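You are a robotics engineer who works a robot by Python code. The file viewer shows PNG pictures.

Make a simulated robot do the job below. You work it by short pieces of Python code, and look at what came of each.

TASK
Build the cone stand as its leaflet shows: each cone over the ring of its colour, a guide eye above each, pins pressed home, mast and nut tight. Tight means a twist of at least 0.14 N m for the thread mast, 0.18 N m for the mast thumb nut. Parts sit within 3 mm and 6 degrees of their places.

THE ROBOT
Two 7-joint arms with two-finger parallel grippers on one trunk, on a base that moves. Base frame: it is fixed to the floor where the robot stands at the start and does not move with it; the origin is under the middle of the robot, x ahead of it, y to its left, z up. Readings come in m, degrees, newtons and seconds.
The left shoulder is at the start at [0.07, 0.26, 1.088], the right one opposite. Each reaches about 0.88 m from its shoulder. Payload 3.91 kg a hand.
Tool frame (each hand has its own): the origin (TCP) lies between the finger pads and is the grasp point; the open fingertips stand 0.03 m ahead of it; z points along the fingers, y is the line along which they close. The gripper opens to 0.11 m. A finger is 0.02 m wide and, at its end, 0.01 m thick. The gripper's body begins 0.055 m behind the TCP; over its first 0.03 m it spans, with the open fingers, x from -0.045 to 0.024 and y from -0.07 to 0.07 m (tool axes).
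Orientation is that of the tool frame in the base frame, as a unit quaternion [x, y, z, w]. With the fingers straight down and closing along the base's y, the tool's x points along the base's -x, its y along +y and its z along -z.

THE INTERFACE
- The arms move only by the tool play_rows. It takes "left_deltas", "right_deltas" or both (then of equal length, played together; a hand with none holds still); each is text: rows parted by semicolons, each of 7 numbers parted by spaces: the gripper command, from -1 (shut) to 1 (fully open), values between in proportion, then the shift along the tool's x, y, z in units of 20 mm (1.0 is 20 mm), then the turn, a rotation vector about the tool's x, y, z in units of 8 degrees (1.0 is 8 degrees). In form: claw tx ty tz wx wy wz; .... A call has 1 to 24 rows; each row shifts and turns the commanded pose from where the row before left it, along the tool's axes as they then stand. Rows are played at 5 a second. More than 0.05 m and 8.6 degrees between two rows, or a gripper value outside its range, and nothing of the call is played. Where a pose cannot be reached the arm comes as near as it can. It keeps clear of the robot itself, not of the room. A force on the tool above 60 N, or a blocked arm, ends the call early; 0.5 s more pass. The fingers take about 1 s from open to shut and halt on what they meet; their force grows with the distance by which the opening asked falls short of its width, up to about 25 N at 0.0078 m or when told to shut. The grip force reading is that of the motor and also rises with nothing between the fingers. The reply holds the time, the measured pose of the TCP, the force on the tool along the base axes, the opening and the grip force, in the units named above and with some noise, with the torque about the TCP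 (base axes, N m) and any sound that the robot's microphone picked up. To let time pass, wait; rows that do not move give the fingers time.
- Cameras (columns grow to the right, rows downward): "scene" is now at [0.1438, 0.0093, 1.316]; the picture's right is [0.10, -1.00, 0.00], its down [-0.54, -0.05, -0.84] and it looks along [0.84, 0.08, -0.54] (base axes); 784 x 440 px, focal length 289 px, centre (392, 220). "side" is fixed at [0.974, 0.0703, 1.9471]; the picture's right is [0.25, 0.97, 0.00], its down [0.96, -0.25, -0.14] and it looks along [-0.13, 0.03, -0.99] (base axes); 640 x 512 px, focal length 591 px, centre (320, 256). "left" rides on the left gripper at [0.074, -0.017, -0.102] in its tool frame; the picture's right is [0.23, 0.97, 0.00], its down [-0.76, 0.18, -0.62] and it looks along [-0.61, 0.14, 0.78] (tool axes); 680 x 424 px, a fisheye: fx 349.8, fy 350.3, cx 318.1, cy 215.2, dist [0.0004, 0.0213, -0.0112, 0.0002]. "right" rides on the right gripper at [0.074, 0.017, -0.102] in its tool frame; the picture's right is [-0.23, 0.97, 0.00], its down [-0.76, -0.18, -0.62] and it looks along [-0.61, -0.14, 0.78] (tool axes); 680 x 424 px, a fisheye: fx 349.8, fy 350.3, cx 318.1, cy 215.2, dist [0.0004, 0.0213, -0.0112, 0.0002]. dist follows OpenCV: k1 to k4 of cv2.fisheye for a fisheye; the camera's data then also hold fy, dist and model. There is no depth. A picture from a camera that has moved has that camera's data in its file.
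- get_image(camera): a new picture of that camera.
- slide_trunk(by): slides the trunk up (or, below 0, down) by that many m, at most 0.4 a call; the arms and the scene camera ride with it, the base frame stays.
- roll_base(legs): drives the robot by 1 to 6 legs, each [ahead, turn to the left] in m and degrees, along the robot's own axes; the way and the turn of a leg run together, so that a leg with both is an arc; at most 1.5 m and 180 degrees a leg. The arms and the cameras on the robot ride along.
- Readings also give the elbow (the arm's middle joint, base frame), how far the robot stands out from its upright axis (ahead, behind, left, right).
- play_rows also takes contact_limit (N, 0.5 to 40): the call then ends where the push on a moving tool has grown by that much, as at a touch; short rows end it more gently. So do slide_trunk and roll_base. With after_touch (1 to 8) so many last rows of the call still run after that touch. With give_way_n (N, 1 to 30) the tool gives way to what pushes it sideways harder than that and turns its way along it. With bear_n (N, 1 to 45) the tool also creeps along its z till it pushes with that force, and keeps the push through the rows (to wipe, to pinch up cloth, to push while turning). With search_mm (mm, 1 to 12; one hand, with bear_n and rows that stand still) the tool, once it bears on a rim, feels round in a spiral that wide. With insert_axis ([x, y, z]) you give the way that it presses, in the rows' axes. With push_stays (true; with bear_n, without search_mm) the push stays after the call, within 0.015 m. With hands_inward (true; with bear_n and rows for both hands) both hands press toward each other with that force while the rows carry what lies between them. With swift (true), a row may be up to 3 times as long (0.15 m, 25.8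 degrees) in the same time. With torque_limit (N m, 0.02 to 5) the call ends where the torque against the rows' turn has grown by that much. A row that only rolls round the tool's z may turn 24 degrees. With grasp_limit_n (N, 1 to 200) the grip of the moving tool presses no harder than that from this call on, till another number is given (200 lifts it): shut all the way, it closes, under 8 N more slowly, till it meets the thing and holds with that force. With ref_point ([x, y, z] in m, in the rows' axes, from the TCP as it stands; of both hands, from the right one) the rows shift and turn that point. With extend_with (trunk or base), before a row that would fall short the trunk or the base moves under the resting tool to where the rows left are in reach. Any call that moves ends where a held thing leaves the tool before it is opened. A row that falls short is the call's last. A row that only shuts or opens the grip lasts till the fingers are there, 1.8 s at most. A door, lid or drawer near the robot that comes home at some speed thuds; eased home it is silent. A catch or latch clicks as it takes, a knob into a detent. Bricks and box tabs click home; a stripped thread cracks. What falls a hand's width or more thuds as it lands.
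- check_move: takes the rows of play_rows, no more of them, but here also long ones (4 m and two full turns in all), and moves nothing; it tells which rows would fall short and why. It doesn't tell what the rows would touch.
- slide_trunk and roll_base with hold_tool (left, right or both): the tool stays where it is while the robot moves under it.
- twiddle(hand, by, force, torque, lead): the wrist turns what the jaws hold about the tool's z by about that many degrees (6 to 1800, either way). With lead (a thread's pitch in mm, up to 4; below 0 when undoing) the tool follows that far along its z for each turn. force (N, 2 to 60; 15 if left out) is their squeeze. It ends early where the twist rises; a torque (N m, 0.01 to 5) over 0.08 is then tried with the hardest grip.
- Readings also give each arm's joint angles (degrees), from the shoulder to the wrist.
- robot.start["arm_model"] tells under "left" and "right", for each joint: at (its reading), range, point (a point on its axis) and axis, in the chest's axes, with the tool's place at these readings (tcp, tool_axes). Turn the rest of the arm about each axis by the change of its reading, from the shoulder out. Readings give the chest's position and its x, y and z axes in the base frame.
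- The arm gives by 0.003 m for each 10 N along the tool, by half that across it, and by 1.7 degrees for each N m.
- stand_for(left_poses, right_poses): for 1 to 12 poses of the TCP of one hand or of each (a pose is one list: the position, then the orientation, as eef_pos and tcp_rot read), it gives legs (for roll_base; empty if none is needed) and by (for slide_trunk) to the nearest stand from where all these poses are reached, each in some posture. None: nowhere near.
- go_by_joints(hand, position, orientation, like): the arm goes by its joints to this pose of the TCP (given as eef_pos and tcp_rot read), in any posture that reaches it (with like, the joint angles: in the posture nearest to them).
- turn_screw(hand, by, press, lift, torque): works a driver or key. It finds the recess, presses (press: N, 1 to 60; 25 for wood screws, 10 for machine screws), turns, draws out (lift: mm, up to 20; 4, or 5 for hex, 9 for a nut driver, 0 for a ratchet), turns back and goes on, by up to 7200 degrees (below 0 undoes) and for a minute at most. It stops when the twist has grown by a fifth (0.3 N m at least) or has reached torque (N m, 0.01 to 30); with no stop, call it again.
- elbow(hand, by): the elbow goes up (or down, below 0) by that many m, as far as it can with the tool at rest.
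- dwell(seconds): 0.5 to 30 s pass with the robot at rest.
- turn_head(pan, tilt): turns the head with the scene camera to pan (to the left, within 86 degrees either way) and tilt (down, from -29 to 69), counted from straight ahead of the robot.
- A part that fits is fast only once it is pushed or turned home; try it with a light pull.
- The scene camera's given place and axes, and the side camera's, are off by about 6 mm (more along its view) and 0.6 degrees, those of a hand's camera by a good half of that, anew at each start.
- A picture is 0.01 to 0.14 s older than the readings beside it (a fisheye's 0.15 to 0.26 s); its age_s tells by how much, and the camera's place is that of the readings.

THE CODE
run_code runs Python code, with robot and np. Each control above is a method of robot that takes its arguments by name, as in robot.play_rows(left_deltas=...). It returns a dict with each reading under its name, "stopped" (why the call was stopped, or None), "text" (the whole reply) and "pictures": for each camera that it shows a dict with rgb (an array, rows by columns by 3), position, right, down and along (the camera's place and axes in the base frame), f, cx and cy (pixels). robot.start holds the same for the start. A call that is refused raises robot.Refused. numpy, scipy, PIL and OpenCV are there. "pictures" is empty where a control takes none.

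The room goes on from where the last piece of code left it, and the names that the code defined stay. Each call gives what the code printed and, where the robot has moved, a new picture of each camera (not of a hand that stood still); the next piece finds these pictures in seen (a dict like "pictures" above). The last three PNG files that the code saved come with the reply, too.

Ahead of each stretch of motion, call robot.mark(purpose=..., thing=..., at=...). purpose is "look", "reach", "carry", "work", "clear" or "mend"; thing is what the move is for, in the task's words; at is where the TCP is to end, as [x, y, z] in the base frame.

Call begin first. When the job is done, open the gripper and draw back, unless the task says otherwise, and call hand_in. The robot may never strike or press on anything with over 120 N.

Request:
begin()

```text
The code runs in /workdir/runs/start0.
time_s: 0.0
left_eef_pos: [0.5444, 0.1769, 1.1018]
left_tcp_rot: [0.0, 1.0, 0.0, 0.0]
left_wrist_force: [-0.8, 0.5, -0.4]
left_torque: [0.0, 0.0, -0.02]
left_opening: 0.1099
left_grip_force: 0.0
left_joint angles: [135.2, 14.0, -118.2, 81.4, -83.6, 45.1, 148.8]
left_elbow: [0.3429, 0.3233, 1.3438]
right_eef_pos: [0.3462, -0.1716, 1.1159]
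right_tcp_rot: [0.001, 1.0, 0.001, 0.0]
right_wrist_force: [-0.6, 0.5, 0.6]
right_torque: [0.0, -0.03, 0.01]
right_opening: 0.11
right_grip_force: 0.0
right_joint angles: [138.6, 29.3, -86.8, 126.8, -83.6, 49.9, -168.1]
right_elbow: [0.2984, -0.4164, 1.3474]
trunk travel left (down, up): [-0.598, 0.342]
robot x, y, heading: [-0.0015, 0.0017, -0.0]
stands out: [0.598, 0.284, 0.405, 0.481]
chest position: [0.001, 0.0003, 1.0868]
chest axes: [[1.0, 0.0, -0.0002], [0.0, 1.0, 0.0], [0.0002, 0.0, 1.0]]
head pan, tilt: [5.7, 32.9]
at 0 s; pictures: scene, right, left, side
```

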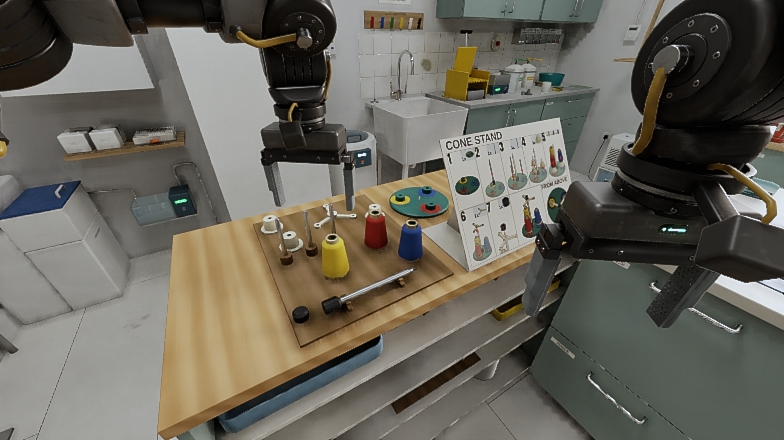

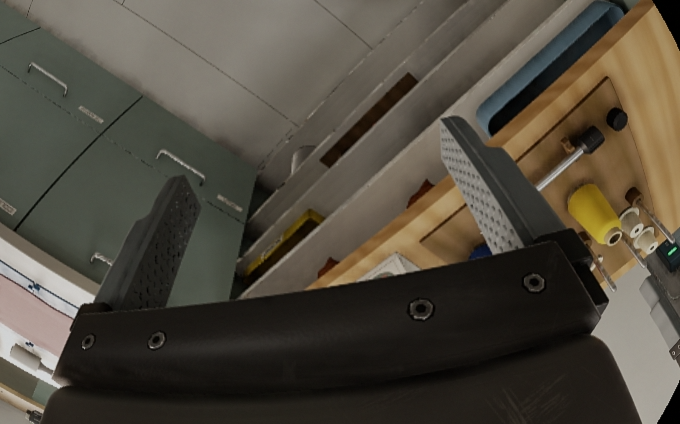

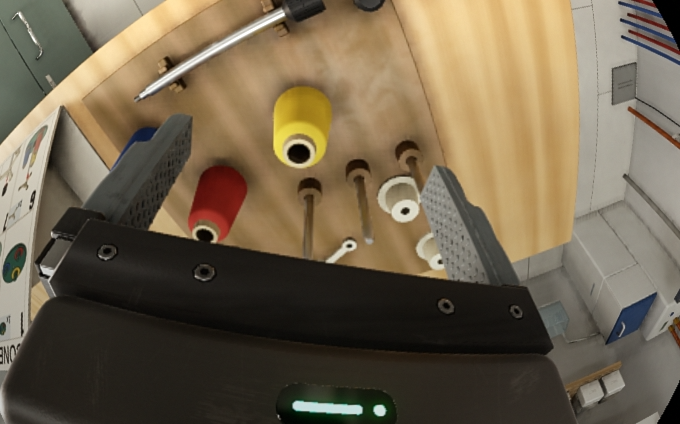

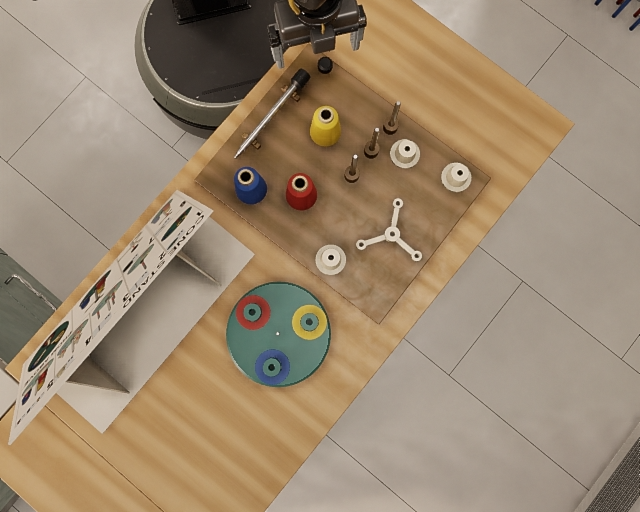

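```python
from PIL import Image
import cv2, json
S=robot.start
print(S.keys())
for k,v in S['pictures'].items():
    print(k,{a:(b if a!='rgb' else b.shape) for a,b in v.items()})
print(S['arm_model'])
def crop(p,box,sc,name):
    im=Image.fromarray(p['rgb'] if isinstance(p,dict) else p).crop(box)
    im=im.resize((int(im.width*sc),int(im.height*sc)),Image.LANCZOS); im.save(name)
P=S['pictures']
crop(P['scene'],(420,105,600,285),6,'a.png')
crop(P['scene'],(240,170,470,360),5,'b.png')
crop(P['side'],(180,30,510,400),3.2,'c.png')
```

```text
dict_keys(['stopped', 'text', 'time_s', 'left_eef_pos', 'left_tcp_rot', 'left_wrist_force', 'left_torque', 'left_opening', 'left_grip_force', 'left_joint angles', 'left_elbow', 'right_eef_pos', 'right_tcp_rot', 'right_wrist_force', 'right_torque', 'right_opening', 'right_grip_force', 'right_joint angles', 'right_elbow', 'trunk travel left (down, up)', 'robot x, y, heading', 'stands out', 'chest position', 'chest axes', 'head pan, tilt', 'pictures', 'arm_model'])
scene {'position': array([0.1438, 0.0093, 1.316 ]), 'right': array([ 0.0991, -0.9951,  0.    ]), 'down': array([-0.5405, -0.0538, -0.8396]), 'along': array([ 0.8355,  0.0833, -0.5431]), 'f': 289.2, 'cx': 392.0, 'cy': 220.0, 'age_s': 0.021, 'rgb': (440, 784, 3)}
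right {'position': array([ 0.2731, -0.155 ,  1.2172]), 'right': array([0.2269, 0.9739, 0.0012]), 'down': array([ 0.7607, -0.178 ,  0.6243]), 'along': array([ 0.6082, -0.1407, -0.7812]), 'f': 349.8, 'cx': 318.1, 'cy': 215.2, 'fy': 350.3, 'dist': array([ 0.0004,  0.0213, -0.0112,  0.0002]), 'model': 'fisheye', 'age_s': 0.209, 'rgb': (424, 680, 3)}
left {'position': array([0.471 , 0.1601, 1.2038]), 'right': array([-0.2292,  0.9733, -0.    ]), 'down': array([0.7613, 0.1793, 0.6231]), 'along': array([ 0.6065,  0.1428, -0.7822]), 'f': 349.8, 'cx': 318.1, 'cy': 215.2, 'fy': 350.3, 'dist': array([ 0.0004,  0.0213, -0.0112,  0.0002]), 'model': 'fisheye', 'age_s': 0.243, 'rgb': (424, 680, 3)}
side {'position': array([0.974 , 0.0703, 1.9471]), 'right': array([0.2481, 0.9687, 0.    ]), 'down': array([ 0.9597, -0.2458, -0.1362]), 'along': array([-0.1319,  0.0338, -0.9907]), 'f': 591.3, 'cx': 320.0, 'cy': 256.0, 'age_s': 0.019, 'rgb': (512, 640, 3)}
{'left': {'at': [135.23, 13.95, -118.25, 81.44, -83.65, 45.11, 148.8], 'range': [[-66.0, 170.0], [-23.0, 147.0], [-147.0, 147.0], [2.0, 144.0], [-84.0, 84.0], [-115.0, 115.0], [-172.0, 172.0]], 'point': [[0.0698, 0.1878, 0.0001], [0.0698, 0.2602, 0.0001], [0.1474, 0.2876, 0.0783], [0.3435, 0.3249, 0.2552], [0.4972, 0.1484, 0.2591], [0.5442, 0.1768, 0.2044], [0.5442, 0.1768, 0.1494]], 'axis': [[0.0, -1.0, 0.0], [-0.7101, 0.0, 0.7041], [-0.6833, -0.2411, -0.6891], [0.5452, 0.4593, -0.7013], [-0.6035, -0.3657, -0.7086], [-0.518, 0.8554, -0.0002], [-0.0003, 0.0001, 1.0]], 'slides': [False, False, False, False, False, False, False], 'tcp': [0.5443, 0.1768, 0.0144], 'tool_axes': [[-1.0, 0.0, -0.0003], [0.0, 1.0, -0.0001], [0.0003, -0.0001, -1.0]]}, 'right': {'at': [138.65, 29.25, -86.75, 126.82, -83.65, 49.95, -168.15], 'range': [[-66.0, 170.0],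 [-23.0, 147.0], [-147.0, 147.0], [2.0, 144.0], [-84.0, 84.0], [-115.0, 115.0], [-172.0, 172.0]], 'point': [[0.0698, -0.1878, 0.0001], [0.0698, -0.2601, 0.0001], [0.1352, -0.3156, 0.0745], [0.2966, -0.418, 0.2605], [0.2879, -0.1842, 0.2681], [0.346, -0.1719, 0.2183], [0.3461, -0.1718, 0.1633]], 'axis': [[0.0, -1.0, 0.0], [0.7508, 0.0, -0.6605], [0.5763, -0.4886, 0.6551], [-0.7679, -0.0494, 0.6387], [0.629, 0.1308, 0.7663], [-0.2056, 0.9786, 0.0017], [0.0009, 0.0019, -1.0]], 'slides': [False, False, False, False, False, False, False], 'tcp': [0.3462, -0.1715, 0.0283], 'tool_axes': [[-1.0, -0.0002, -0.001], [-0.0002, 1.0, 0.0019], [0.0009, 0.0019, -1.0]]}}
at 0 s; pictures: a.png, b.png, c.png
```

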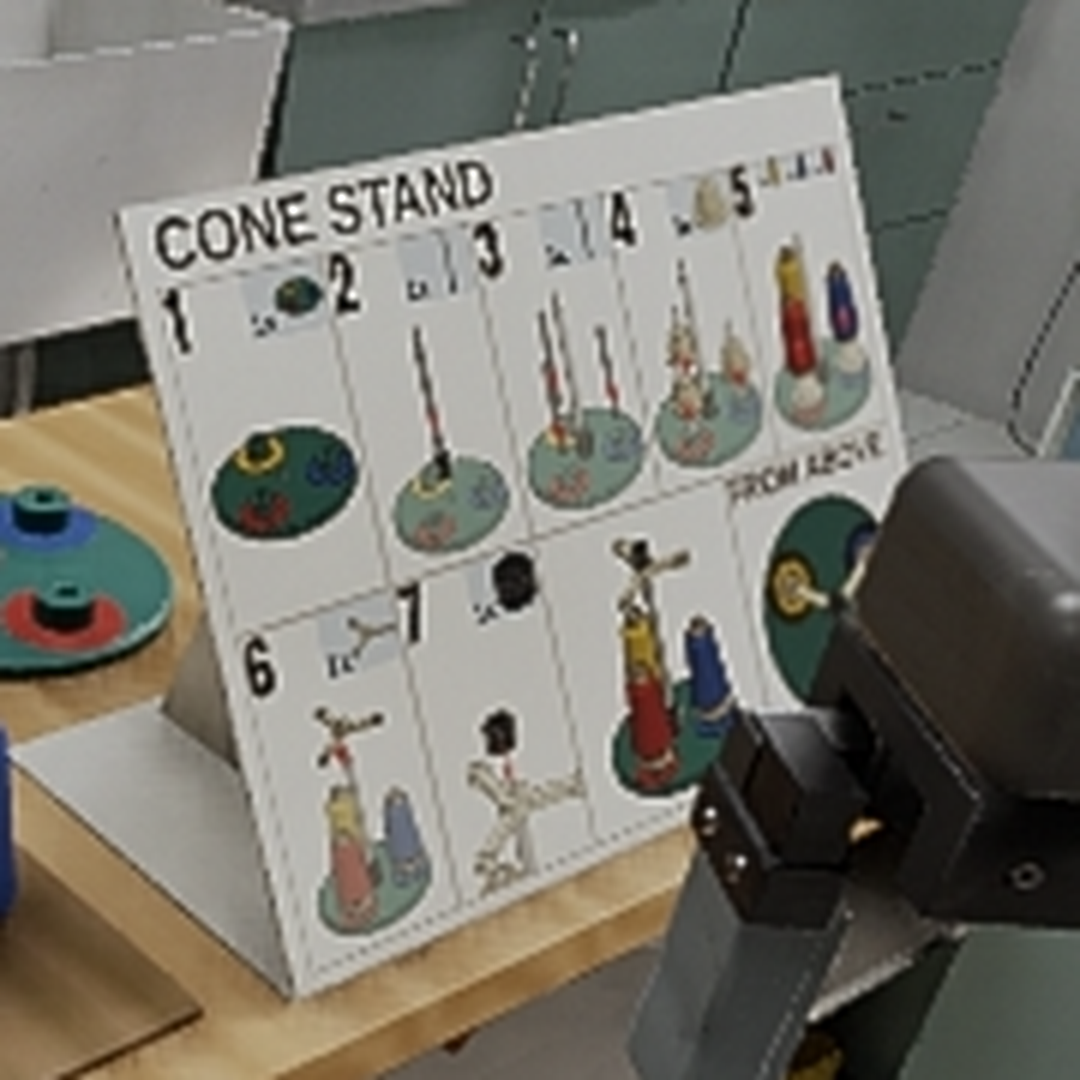

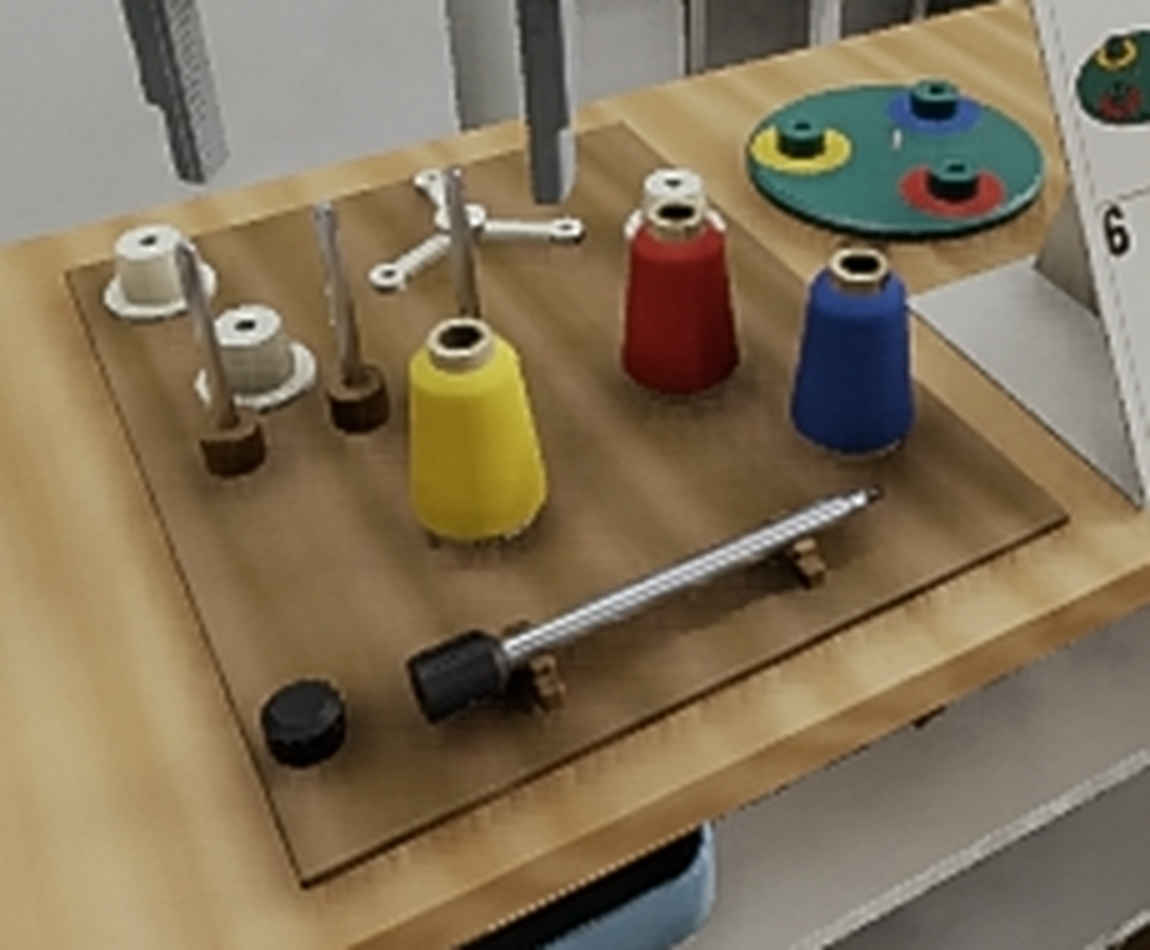

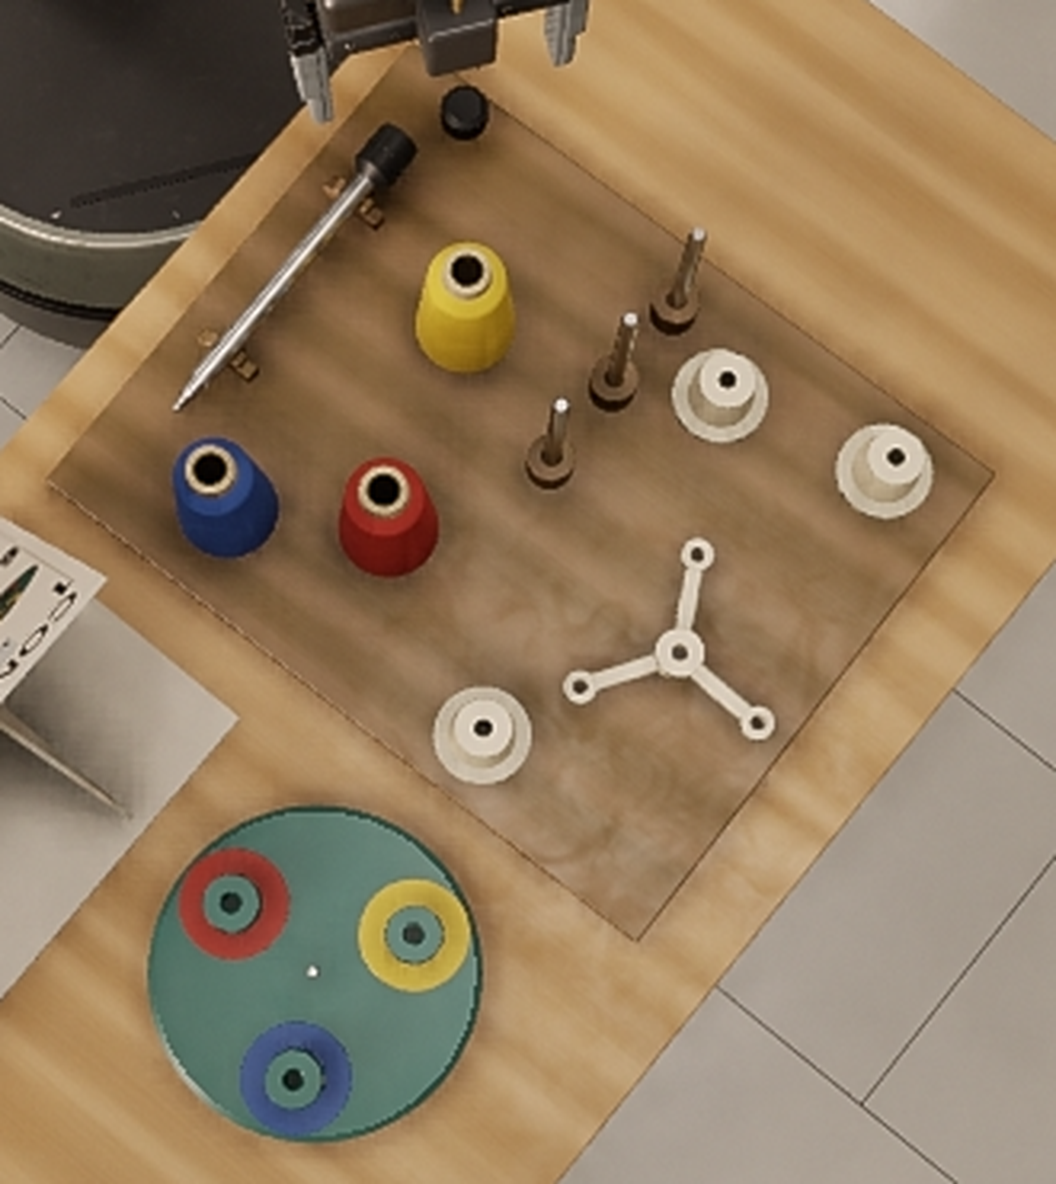

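```python
from scipy.spatial.transform import Rotation as R
from scipy.optimize import least_squares
np.set_printoptions(precision=4,suppress=True,linewidth=160)
def ray(p,u,v):
    if p.get('model')=='fisheye':
        K=np.array([[p['f'],0,p['cx']],[0,p['fy'],p['cy']],[0,0,1.]])
        x=(u-p['cx'])/p['f'];y=(v-p['cy'])/p['fy'];td=np.hypot(x,y);k=p['dist'];t=td
        for _ in range(20):
            f=t*(1+k[0]*t**2+k[1]*t**4+k[2]*t**6+k[3]*t**8)-td
            t-=f/(1+3*k[0]*t**2+5*k[1]*t**4+7*k[2]*t**6+9*k[3]*t**8)
        s=np.sin(t)/max(td,1e-9); d=np.array([x*s,y*s,np.cos(t)])
    else:
        d=np.array([(u-p['cx'])/p['f'],(v-p['cy'])/p['f'],1.])
    d=d[0]*p['right']+d[1]*p['down']+d[2]*p['along']
    return np.array(p['position']),d/np.linalg.norm(d)
def proj(p,X):
    X=np.asarray(X,float); d=X-p['position']
    x=d@p['right'];y=d@p['down'];z=d@p['along']
    if p.get('model')=='fisheye':
        r=np.hypot(x,y);t=np.arctan2(r,z);k=p['dist']
        td=t*(1+k[0]*t**2+k[1]*t**4+k[2]*t**6+k[3]*t**8)
        r=np.maximum(r,1e-9)
        return np.stack([p['cx']+p['f']*td*x/r,p['cy']+p['fy']*td*y/r],-1)
    return np.stack([p['cx']+p['f']*x/z,p['cy']+p['f']*y/z],-1)
def onz(p,u,v,z):
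    o,d=ray(p,u,v);return o+d*(z-o[2])/d[2]
def tri(*obs):
    A=np.zeros((3,3));b=np.zeros(3);L=[]
    for p,u,v in obs:
        o,d=ray(p,u,v);M=np.eye(3)-np.outer(d,d);A+=M;b+=M@o;L.append((o,M))
    X=np.linalg.solve(A,b)
    return X,[round(float(np.linalg.norm(M@(X-o)))*1000,1) for o,M in L]
def avg(cam,n=8):
    ps=[robot.get_image(camera=cam)['pictures'][cam] for _ in range(n)]
    p=dict(ps[-1]);p['rgb']=np.mean([q['rgb'].astype(float) for q in ps],0).round().astype(np.uint8)
    for k in ('position','right','down','along'): p[k]=np.mean([q[k] for q in ps],0)
    return p
A0={c:avg(c) for c in ('scene','side','left','right')}
def sc(u,v):return (A0['scene'],240+u/5,170+v/5)
def sd(u,v):return (A0['side'],180+u/3.2,30+v/3.2)
pts={'yel':(sc(459,338),sd(467,270)),'red':(sc(675,213),sd(383,489)),'blue':(sc(859,264),sd(210,467)),
'pin1':(sc(184,246),sd(698,234)),'pin2':(sc(323,207),sd(630,319)),'pin3':(sc(453,172),sd(561,404)),
'h1':(sc(148,241),sd(895,456)),'h2':(sc(245,325),sd(727,379)),'h3':(sc(673,184),sd(483,728)),
'bY':(sc(801,127),sd(414,934)),'bB':(sc(933,91),sd(293,1079)),'bR':(sc(954,169),sd(231,902)),'stud':(sc(897,130),sd(312,971)),
'nut':(sc(303,706),sd(464,107)),'masttip':(sc(882,492),sd(176,409)),'eye1':(sc(387,274),sd(697,553)),'eye2':(sc(567,228),sd(580,687)),
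'tc1':(sc(66,271),sd(993,472)),'tc2':(sc(623,121),sd(637,941)),'tc3':(sc(1068,517),sd(48,483))}
for k,v in pts.items(): print(k,*tri(*v))
crop(A0['scene'],(435,110,580,280),7,'a.png')
crop(A0['left'],(100,0,480,300),3,'b.png')
crop(A0['right'],(480,60,680,300),4,'c.png')
r=robot.get_image(camera='side');print(r['text'])
```

```text
yel [0.6053 0.177  0.9653] [1.8, 1.8]
red [0.7122 0.1036 0.9646] [2.1, 2.1]
blue [0.6778 0.0168 0.9645] [1.8, 1.8]
pin1 [0.6253 0.2975 0.9893] [1.4, 1.4]
pin2 [0.6616 0.2506 0.9893] [1.6, 1.6]
pin3 [0.6975 0.2033 0.9892] [1.2, 1.2]
h1 [0.7496 0.3907 0.9069] [2.1, 2.1]
h2 [0.6825 0.3106 0.9066] [1.9, 1.9]
h3 [0.8422 0.1262 0.9033] [2.1, 2.1]
bY [0.9429 0.061  0.8899] [2.2, 2.2]
bB [ 1.0034 -0.0221  0.889 ] [3.1, 3.1]
bR [ 0.9006 -0.0335  0.8892] [2.2, 2.2]
stud [0.9487 0.0011 0.8879] [2.3, 2.3]
nut [0.4788 0.2086 0.8891] [1.9, 1.9]
masttip [0.6162 0.0014 0.8876] [1.8, 1.8]
eye1 [0.7709 0.2725 0.8797] [2.2, 2.2]
eye2 [0.8298 0.1868 0.8779] [1.7, 1.7]
tc1 [0.7657 0.4537 0.873 ] [1.9, 1.9]
tc2 [0.9773 0.1815 0.8696] [1.7, 1.7]
tc3 [ 0.6337 -0.0828  0.8644] [2.4, 2.4]
taken
at 0 s; pictures: a.png, b.png, c.png
```

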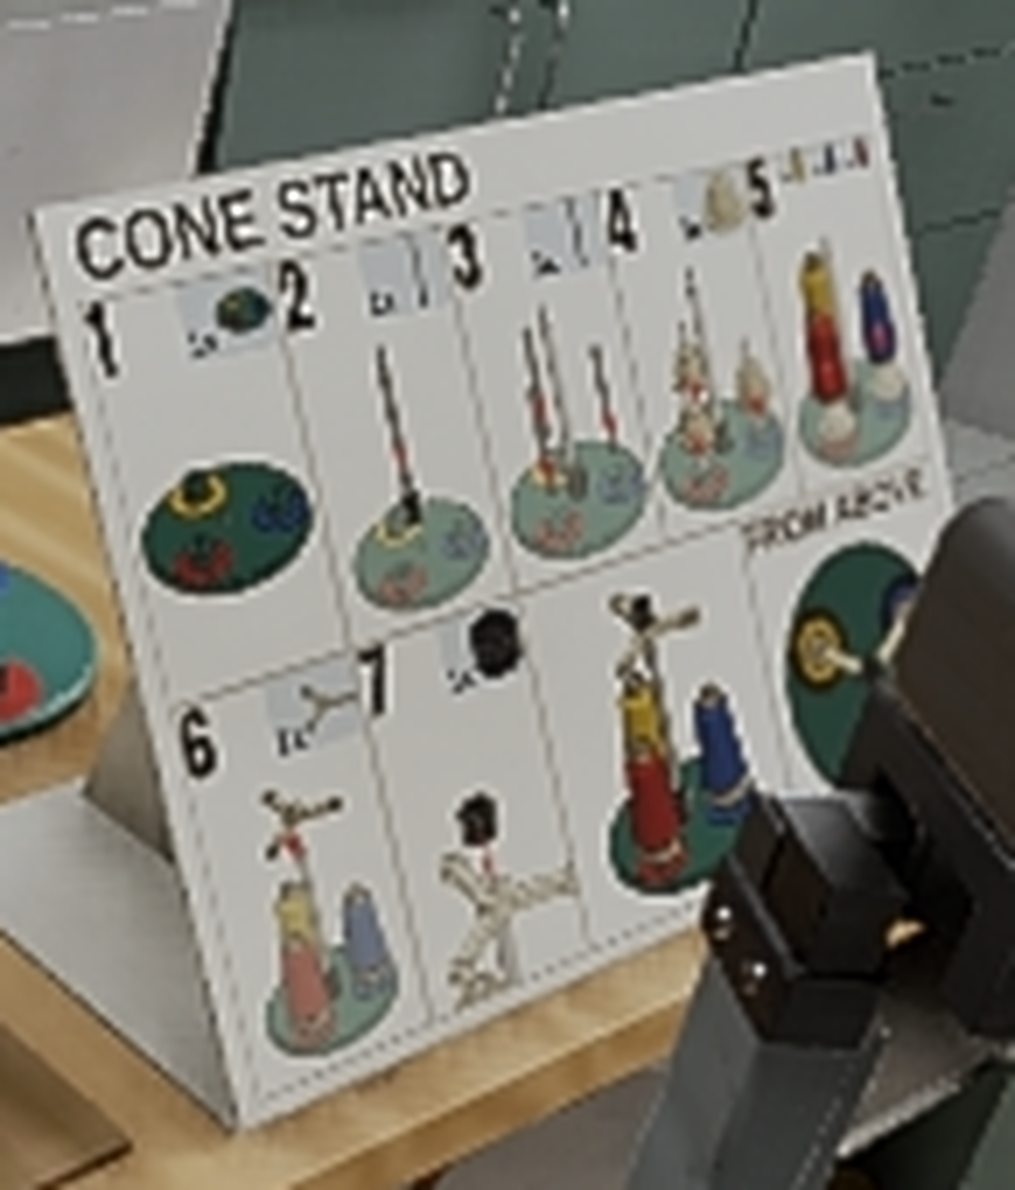

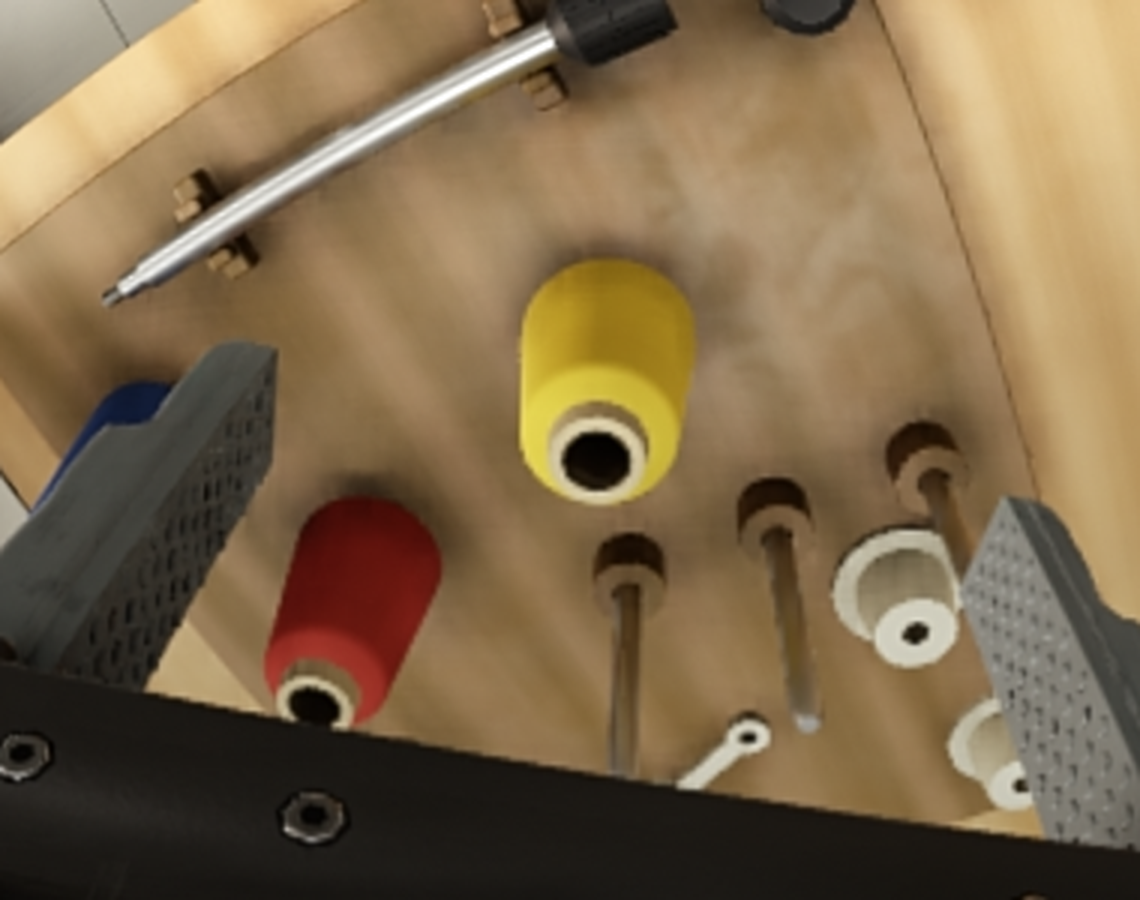

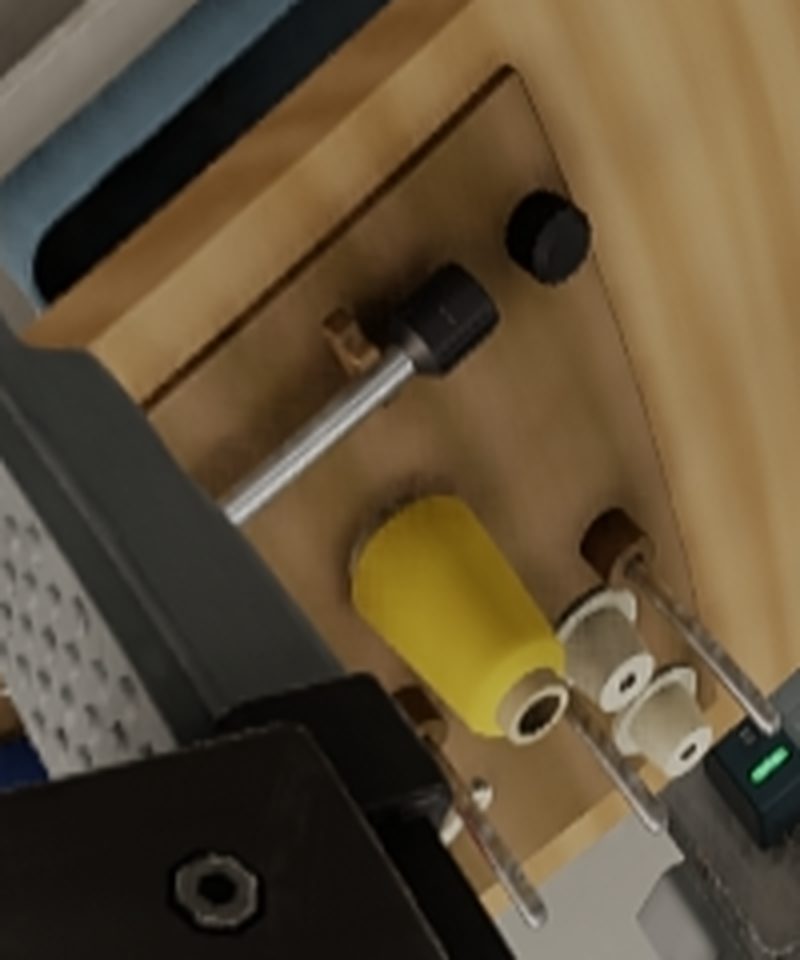

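```python
Sc,Sd=A0['scene'],A0['side']
crop(Sc,(392,100,784,440),3,'a.png')
crop(Sd,(0,0,320,256),3.5,'b.png')
crop(Sd,(0,170,340,512),3,'c.png')
print('leaf TL',tri((Sc,435+25/7,110+203/7),(Sd,213,211)))
print('leaf TR',tri((Sc,435+872/7,110+50/7),(Sd,9,444)))
print('leaf BL',tri((Sc,435+237/7,110+1130/7),(Sd,178,190)))
print('table far left',tri((Sc,173,235),(Sd,573,125)))
print('table near left',onz(Sc,158,432,0.863))
print('edge',onz(Sd,180,175,0.863),onz(Sd,0,380,0.863),onz(Sc,470,283,0.863))
print('cab floor',onz(Sc,530,372,0),onz(Sc,580,440,0))
for uv in [(136,40),(150,90),(180,125),(205,137)]: print(onz(Sd,*uv,0.2))
```

```text
leaf TL (array([ 0.7647, -0.0308,  1.1256]), [1.8, 1.8])
leaf TR (array([ 1.0085, -0.3701,  1.1218]), [1.6, 1.6])
leaf BL (array([ 0.643 , -0.1174,  0.8649]), [2.4, 2.4])
table far left (array([0.7033, 0.6404, 0.8672]), [4.8, 4.8])
table near left [0.2842 0.3413 0.863 ]
edge [ 0.6148 -0.1102  0.863 ] [ 0.905  -0.5062  0.863 ] [ 0.6083 -0.1135  0.863 ]
cab floor [ 0.9442 -0.5519  0.    ] [ 0.6881 -0.6639  0.    ]
[-0.0652 -0.2599  0.2   ]
[ 0.107 -0.252  0.2  ]
[ 0.2405 -0.1863  0.2   ]
[ 0.297  -0.1204  0.2   ]
at 0 s; pictures: a.png, b.png, c.png
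```

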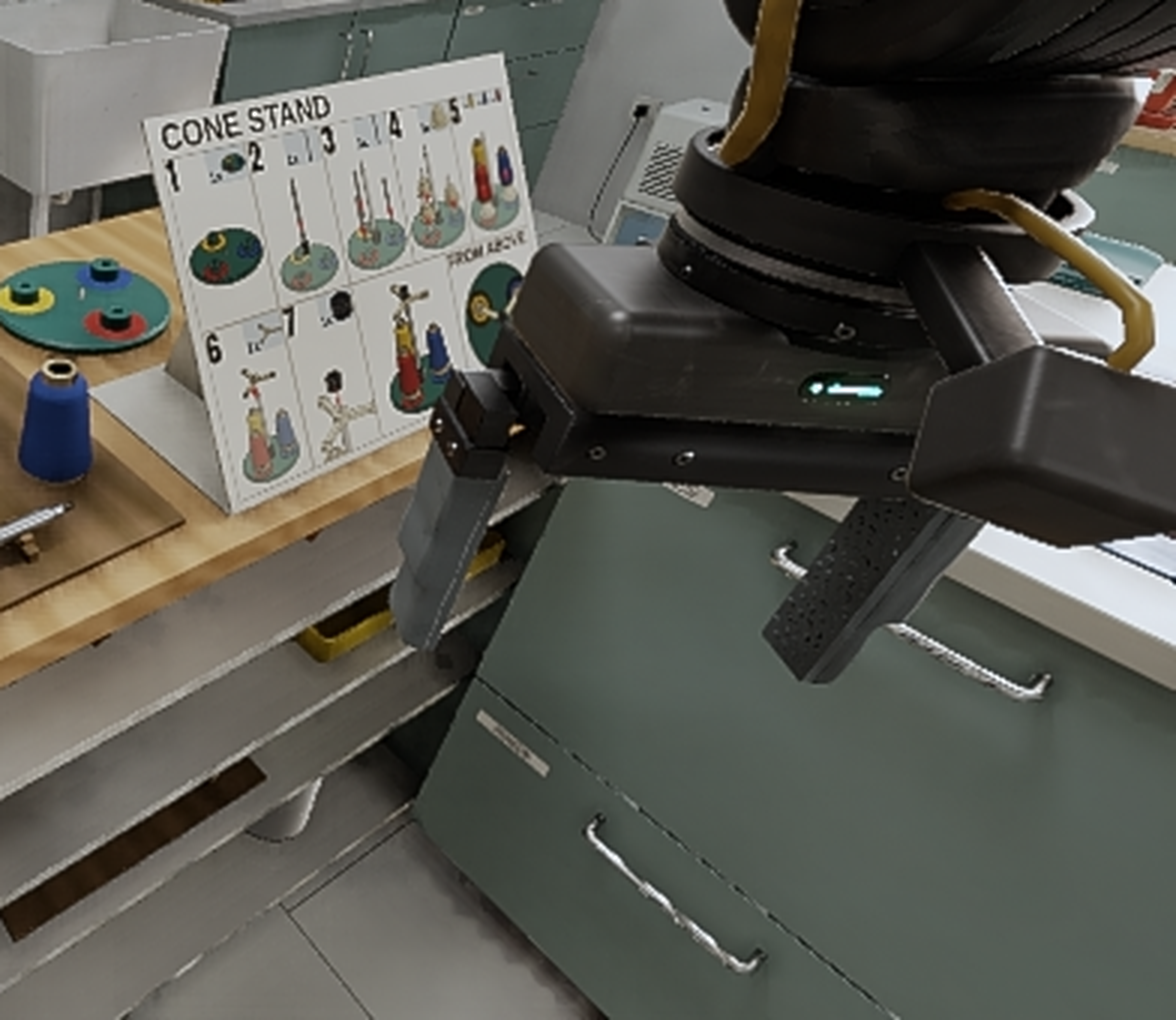

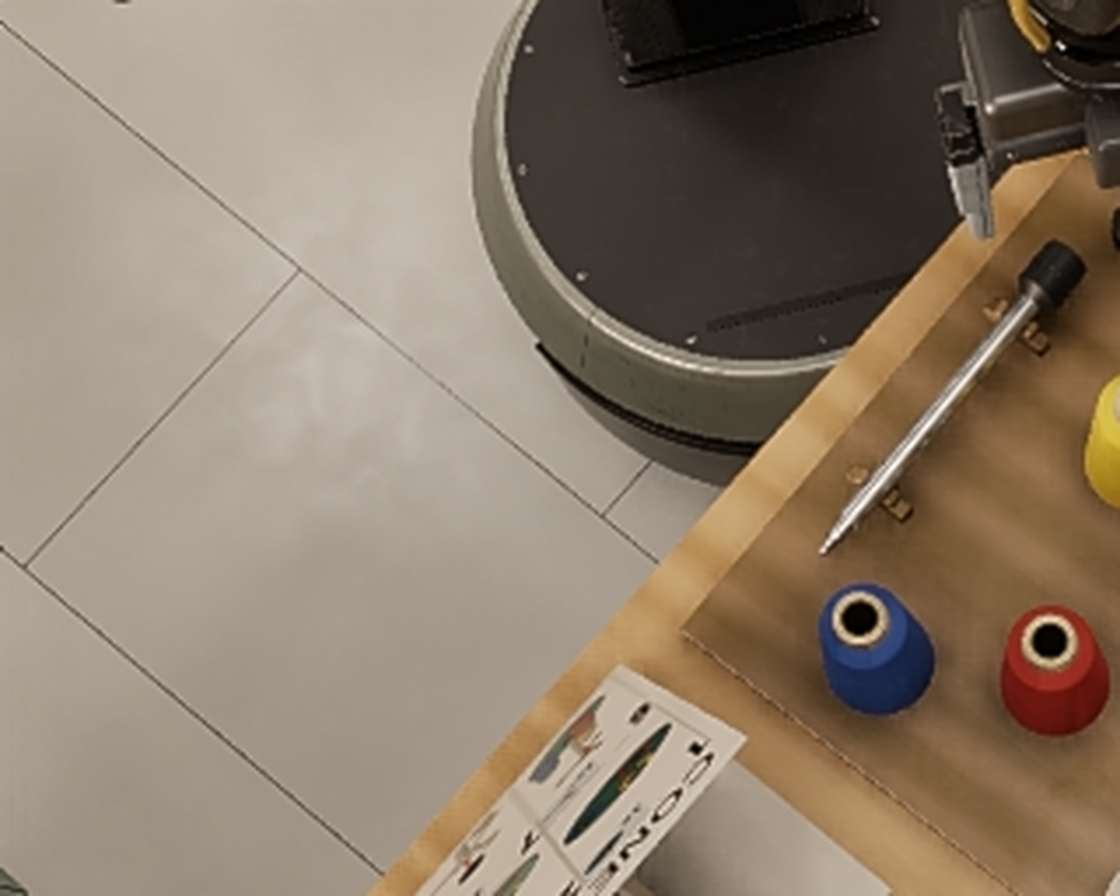

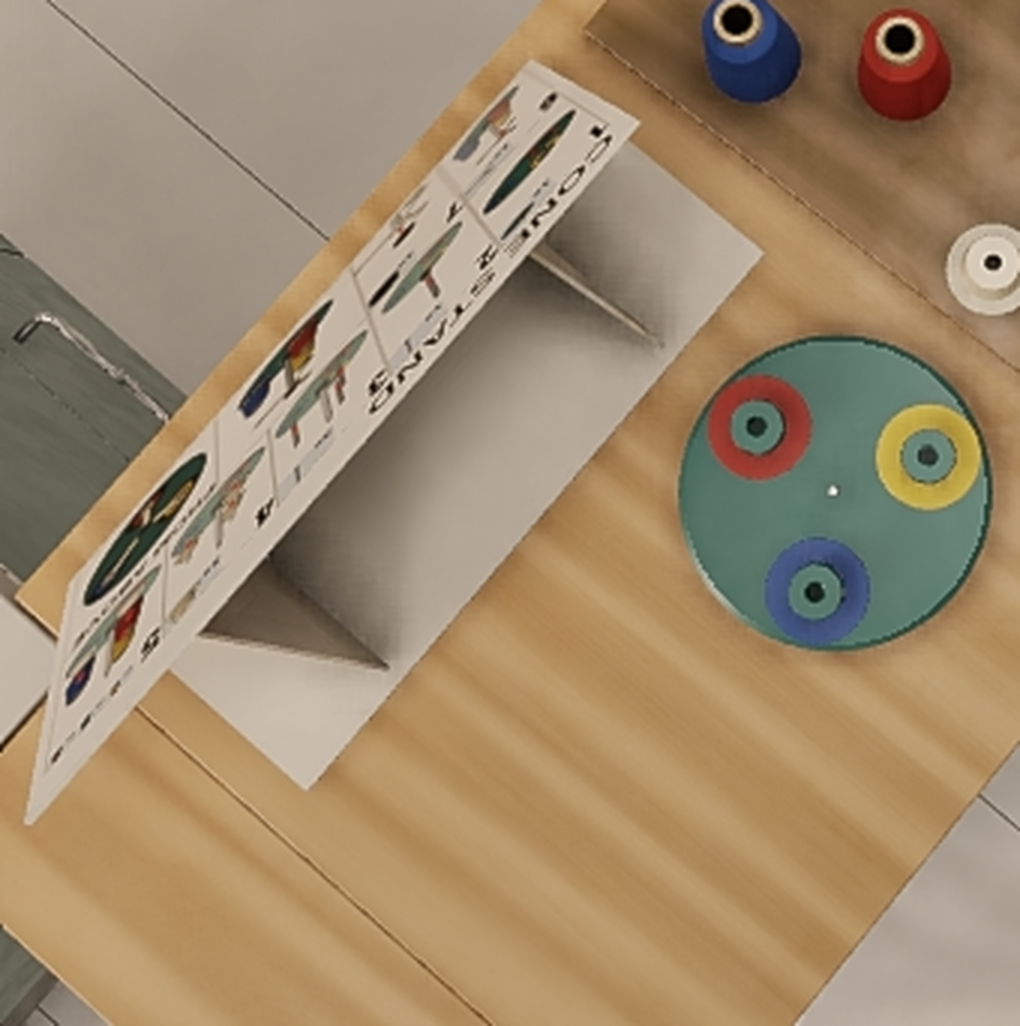

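```python
AM=S['arm_model']
def fk(hand,q,full=False):
    m=AM[hand];Rm=np.eye(3);t=np.zeros(3);ps=[];ax=[]
    for i in range(7):
        a=np.array(m['axis'][i]);a/=np.linalg.norm(a);p=np.array(m['point'][i])
        ps.append(Rm@p+t);ax.append(Rm@a)
        Ri=cv2.Rodrigues(a*np.radians(q[i]-m['at'][i]))[0]
        t=t+Rm@(p-Ri@p);Rm=Rm@Ri
    pos=Rm@np.array(m['tcp'])+t;Ro=Rm@np.array(m['tool_axes']).T
    return (pos,Ro,np.array(ps),np.array(ax)) if full else (pos,Ro)
def ik(hand,pos,Ro,q0,w=0.002,margin=2):
    m=AM[hand];lo=np.array(m['range'])[:,0]+margin;hi=np.array(m['range'])[:,1]-margin
    q0=np.clip(q0,lo+.01,hi-.01)
    def f(q):
        p,r=fk(hand,q);return np.r_[(p-pos)*1000,np.degrees(cv2.Rodrigues(r@Ro.T)[0].ravel())*3,(q-q0)*w]
    s=least_squares(f,q0,bounds=(lo,hi),max_nfev=60);return s.x,np.linalg.norm(s.fun[:3]),np.linalg.norm(s.fun[3:6])/3
for h in ('left','right'):
    p,r,ps,ax=fk(h,[0,0,0,2,0,0,0],True);print(p,r,ps,ax,sep='\n')
nT=np.array([.807,.591]);tT=np.array([-.591,.807])
for uv,z in [((505,130),.28),((530,230),.28),((590,310),.28),((680,358),.28),((780,368),.28),((840,355),.28),((540,345),.12),((600,405),.12),((680,440),.12),((755,448),.12),((472,150),.15)]:
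    X=onz(Sd,uv[0]/3.5,uv[1]/3.5,z);print(uv,X,np.hypot(*X[:2]))
def Rdown(yaw): # yaw 0: tool x to -X (camera on the robot's side)
    return R.from_euler('z',yaw,degrees=True).as_matrix()@np.diag([-1.,1,-1])
def quat(M): return R.from_matrix(M).as_quat().tolist()
poses=[[1.003,-.022,.97]+quat(Rdown(0)),[.949,0,1.1]+quat(Rdown(0)),[.75,.39,.9]+quat(Rdown(0)),[.479,.209,.9]+quat(Rdown(0)),[.9,-.033,.92]+quat(Rdown(0))]
print(robot.stand_for(left_poses=poses)['text'])
print(robot.stand_for(right_poses=poses)['text'])
```

```text
[ 0.0876  0.2603 -0.8786]
[[-0.9994 -0.0001  0.0351]
 [-0.0001  1.      0.0001]
 [-0.0351  0.0001 -0.9994]]
[[ 0.0698  0.1878  0.0001]
 [ 0.0698  0.2602  0.0001]
 [ 0.0698  0.2602 -0.1134]
 [ 0.1009  0.2603 -0.3783]
 [ 0.0781  0.2603 -0.6113]
 [ 0.0808  0.2603 -0.6887]
 [ 0.0828  0.2603 -0.7437]]
[[ 0.     -1.      0.    ]
 [ 1.      0.      0.0002]
 [-0.0002 -0.      1.    ]
 [ 0.0001 -1.     -0.    ]
 [ 0.9994  0.0001  0.0351]
 [ 0.0001 -1.     -0.0001]
 [-0.0351 -0.0001  0.9994]]
[ 0.0874 -0.2599 -0.8787]
[[-0.9994  0.      0.035 ]
 [ 0.      1.      0.    ]
 [-0.0351  0.     -0.9994]]
[[ 0.0698 -0.1878  0.0001]
 [ 0.0698 -0.2601  0.0001]
 [ 0.0699 -0.2601 -0.1134]
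 [ 0.1009 -0.26   -0.3783]
 [ 0.0781 -0.26   -0.6113]
 [ 0.0809 -0.26   -0.6888]
 [ 0.0827 -0.26   -0.7437]]
[[ 0.     -1.      0.    ]
 [-1.      0.     -0.0002]
 [ 0.0002  0.     -1.    ]
 [ 0.0001 -1.     -0.    ]
 [-0.9994 -0.     -0.035 ]
 [ 0.0001 -1.     -0.    ]
 [ 0.035   0.     -0.9994]]
(505, 130) [-0.0203 -0.2188  0.28  ] 0.2197920493258893
(530, 230) [ 0.0735 -0.2171  0.28  ] 0.22924331458334082
(590, 310) [ 0.156 -0.183  0.28 ] 0.24049168847034127
(680, 358) [ 0.2164 -0.1186  0.28  ] 0.2467675518590576
(780, 368) [ 0.2459 -0.0389  0.28  ] 0.2489668747124597
(840, 355) [0.2473 0.0127 0.28  ] 0.24761019084737493
(540, 345) [ 0.0993 -0.2594  0.12  ] 0.2777653697579739
(600, 405) [ 0.1696 -0.2181  0.12  ] 0.2763043314808392
(680, 440) [ 0.2207 -0.1541  0.12  ] 0.2691471452929994
(755, 448) [ 0.2452 -0.0891  0.12  ] 0.26088817054378566
(472, 150) [-0.0862 -0.275   0.15  ] 0.2881803164140737
legs: [[0.0, -38.7], [0.4802, 0.0], [0.0, 23.7]]
by: 0.1
legs: [[0.15, 0.0], [0.0, 60.0]]
by: 0.1
at 0 s; pictures: scene, side
```

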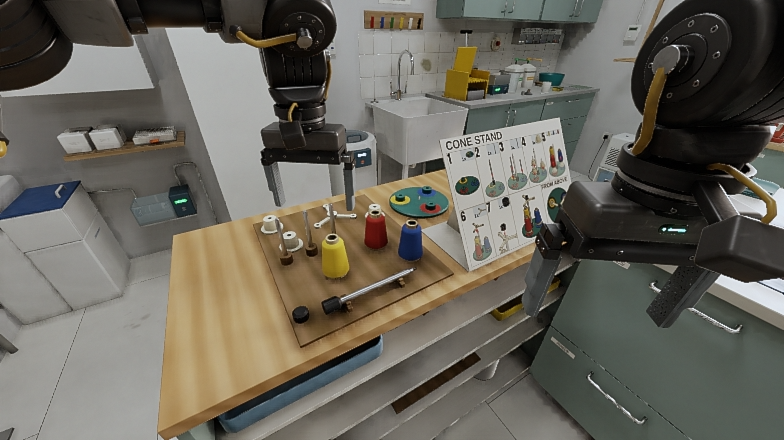

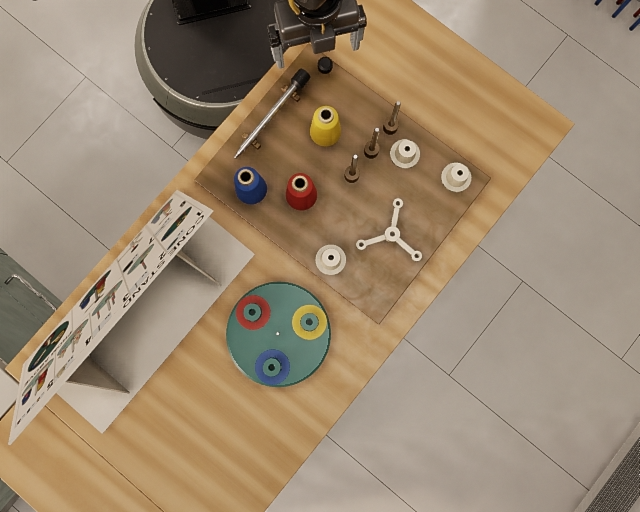

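```python
def pose(r,h): return np.array(r[h+'_eef_pos']),R.from_quat(r[h+'_tcp_rot']).as_matrix()
def over(p,box,sc_,name,lines=(),pts=(),gam=1.0):
    im=Image.fromarray(p['rgb']).crop(box);im=np.array(im.resize((int(im.width*sc_),int(im.height*sc_)),Image.BICUBIC))
    if gam!=1: im=(255*(im/255.)**gam).astype(np.uint8)
    im=np.ascontiguousarray(im)
    def T(X): return ((proj(p,X)-np.array(box[:2]))*sc_)
    for L,c in lines:
        cv2.polylines(im,[((T(np.array(L))-.5)*16).round().astype(np.int32)],False,c,1,cv2.LINE_AA,4)
    for X,c in pts:
        u=T(np.array(X));cv2.drawMarker(im,(int(u[0]),int(u[1])),c,cv2.MARKER_CROSS,12,1)
    if name: Image.fromarray(im).save(name)
    return im
def circ(c,r,M=np.eye(3)):
    a=np.linspace(0,2*np.pi,49);return np.array(c)+np.c_[r*np.cos(a),r*np.sin(a),0*a]@M.T
def rect(x0,x1,y0,y1,z): return np.array([[x0,y0,z],[x1,y0,z],[x1,y1,z],[x0,y1,z],[x0,y0,z]])
def handlines(r,h):
    p,M=pose(r,h);L=[(rect(-.045,.024,-.07,.07,-.055),(255,0,0)),(rect(-.045,.024,-.07,.07,-.085),(255,128,0)),(rect(-.045,.024,-.07,.07,-.11),(255,255,0)),
      (circ([0,0,-.135],.045),(0,255,0)),(circ([0,0,-.19],.045),(0,255,255)),(np.array([[0,0,.03],[0,0,-.19]]),(255,0,255)),(rect(-.01,.01,-.055,.055,.03),(0,0,255))]
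    return [(p+l@M.T,c) for l,c in L]
over(Sc,(230,0,380,220),5,'a.png',handlines(S,'left'),[(A0['left']['position'],(255,255,255))],.6)
over(Sc,(500,0,784,340),3.4,'b.png',handlines(S,'right'),[(A0['right']['position'],(255,255,255))],.6)
over(Sd,(255,0,385,80),8,'c.png',handlines(S,'left'),[(A0['left']['position'],(255,255,255))],.6)
```

```text
at 0 s; pictures: a.png, b.png, c.png
```

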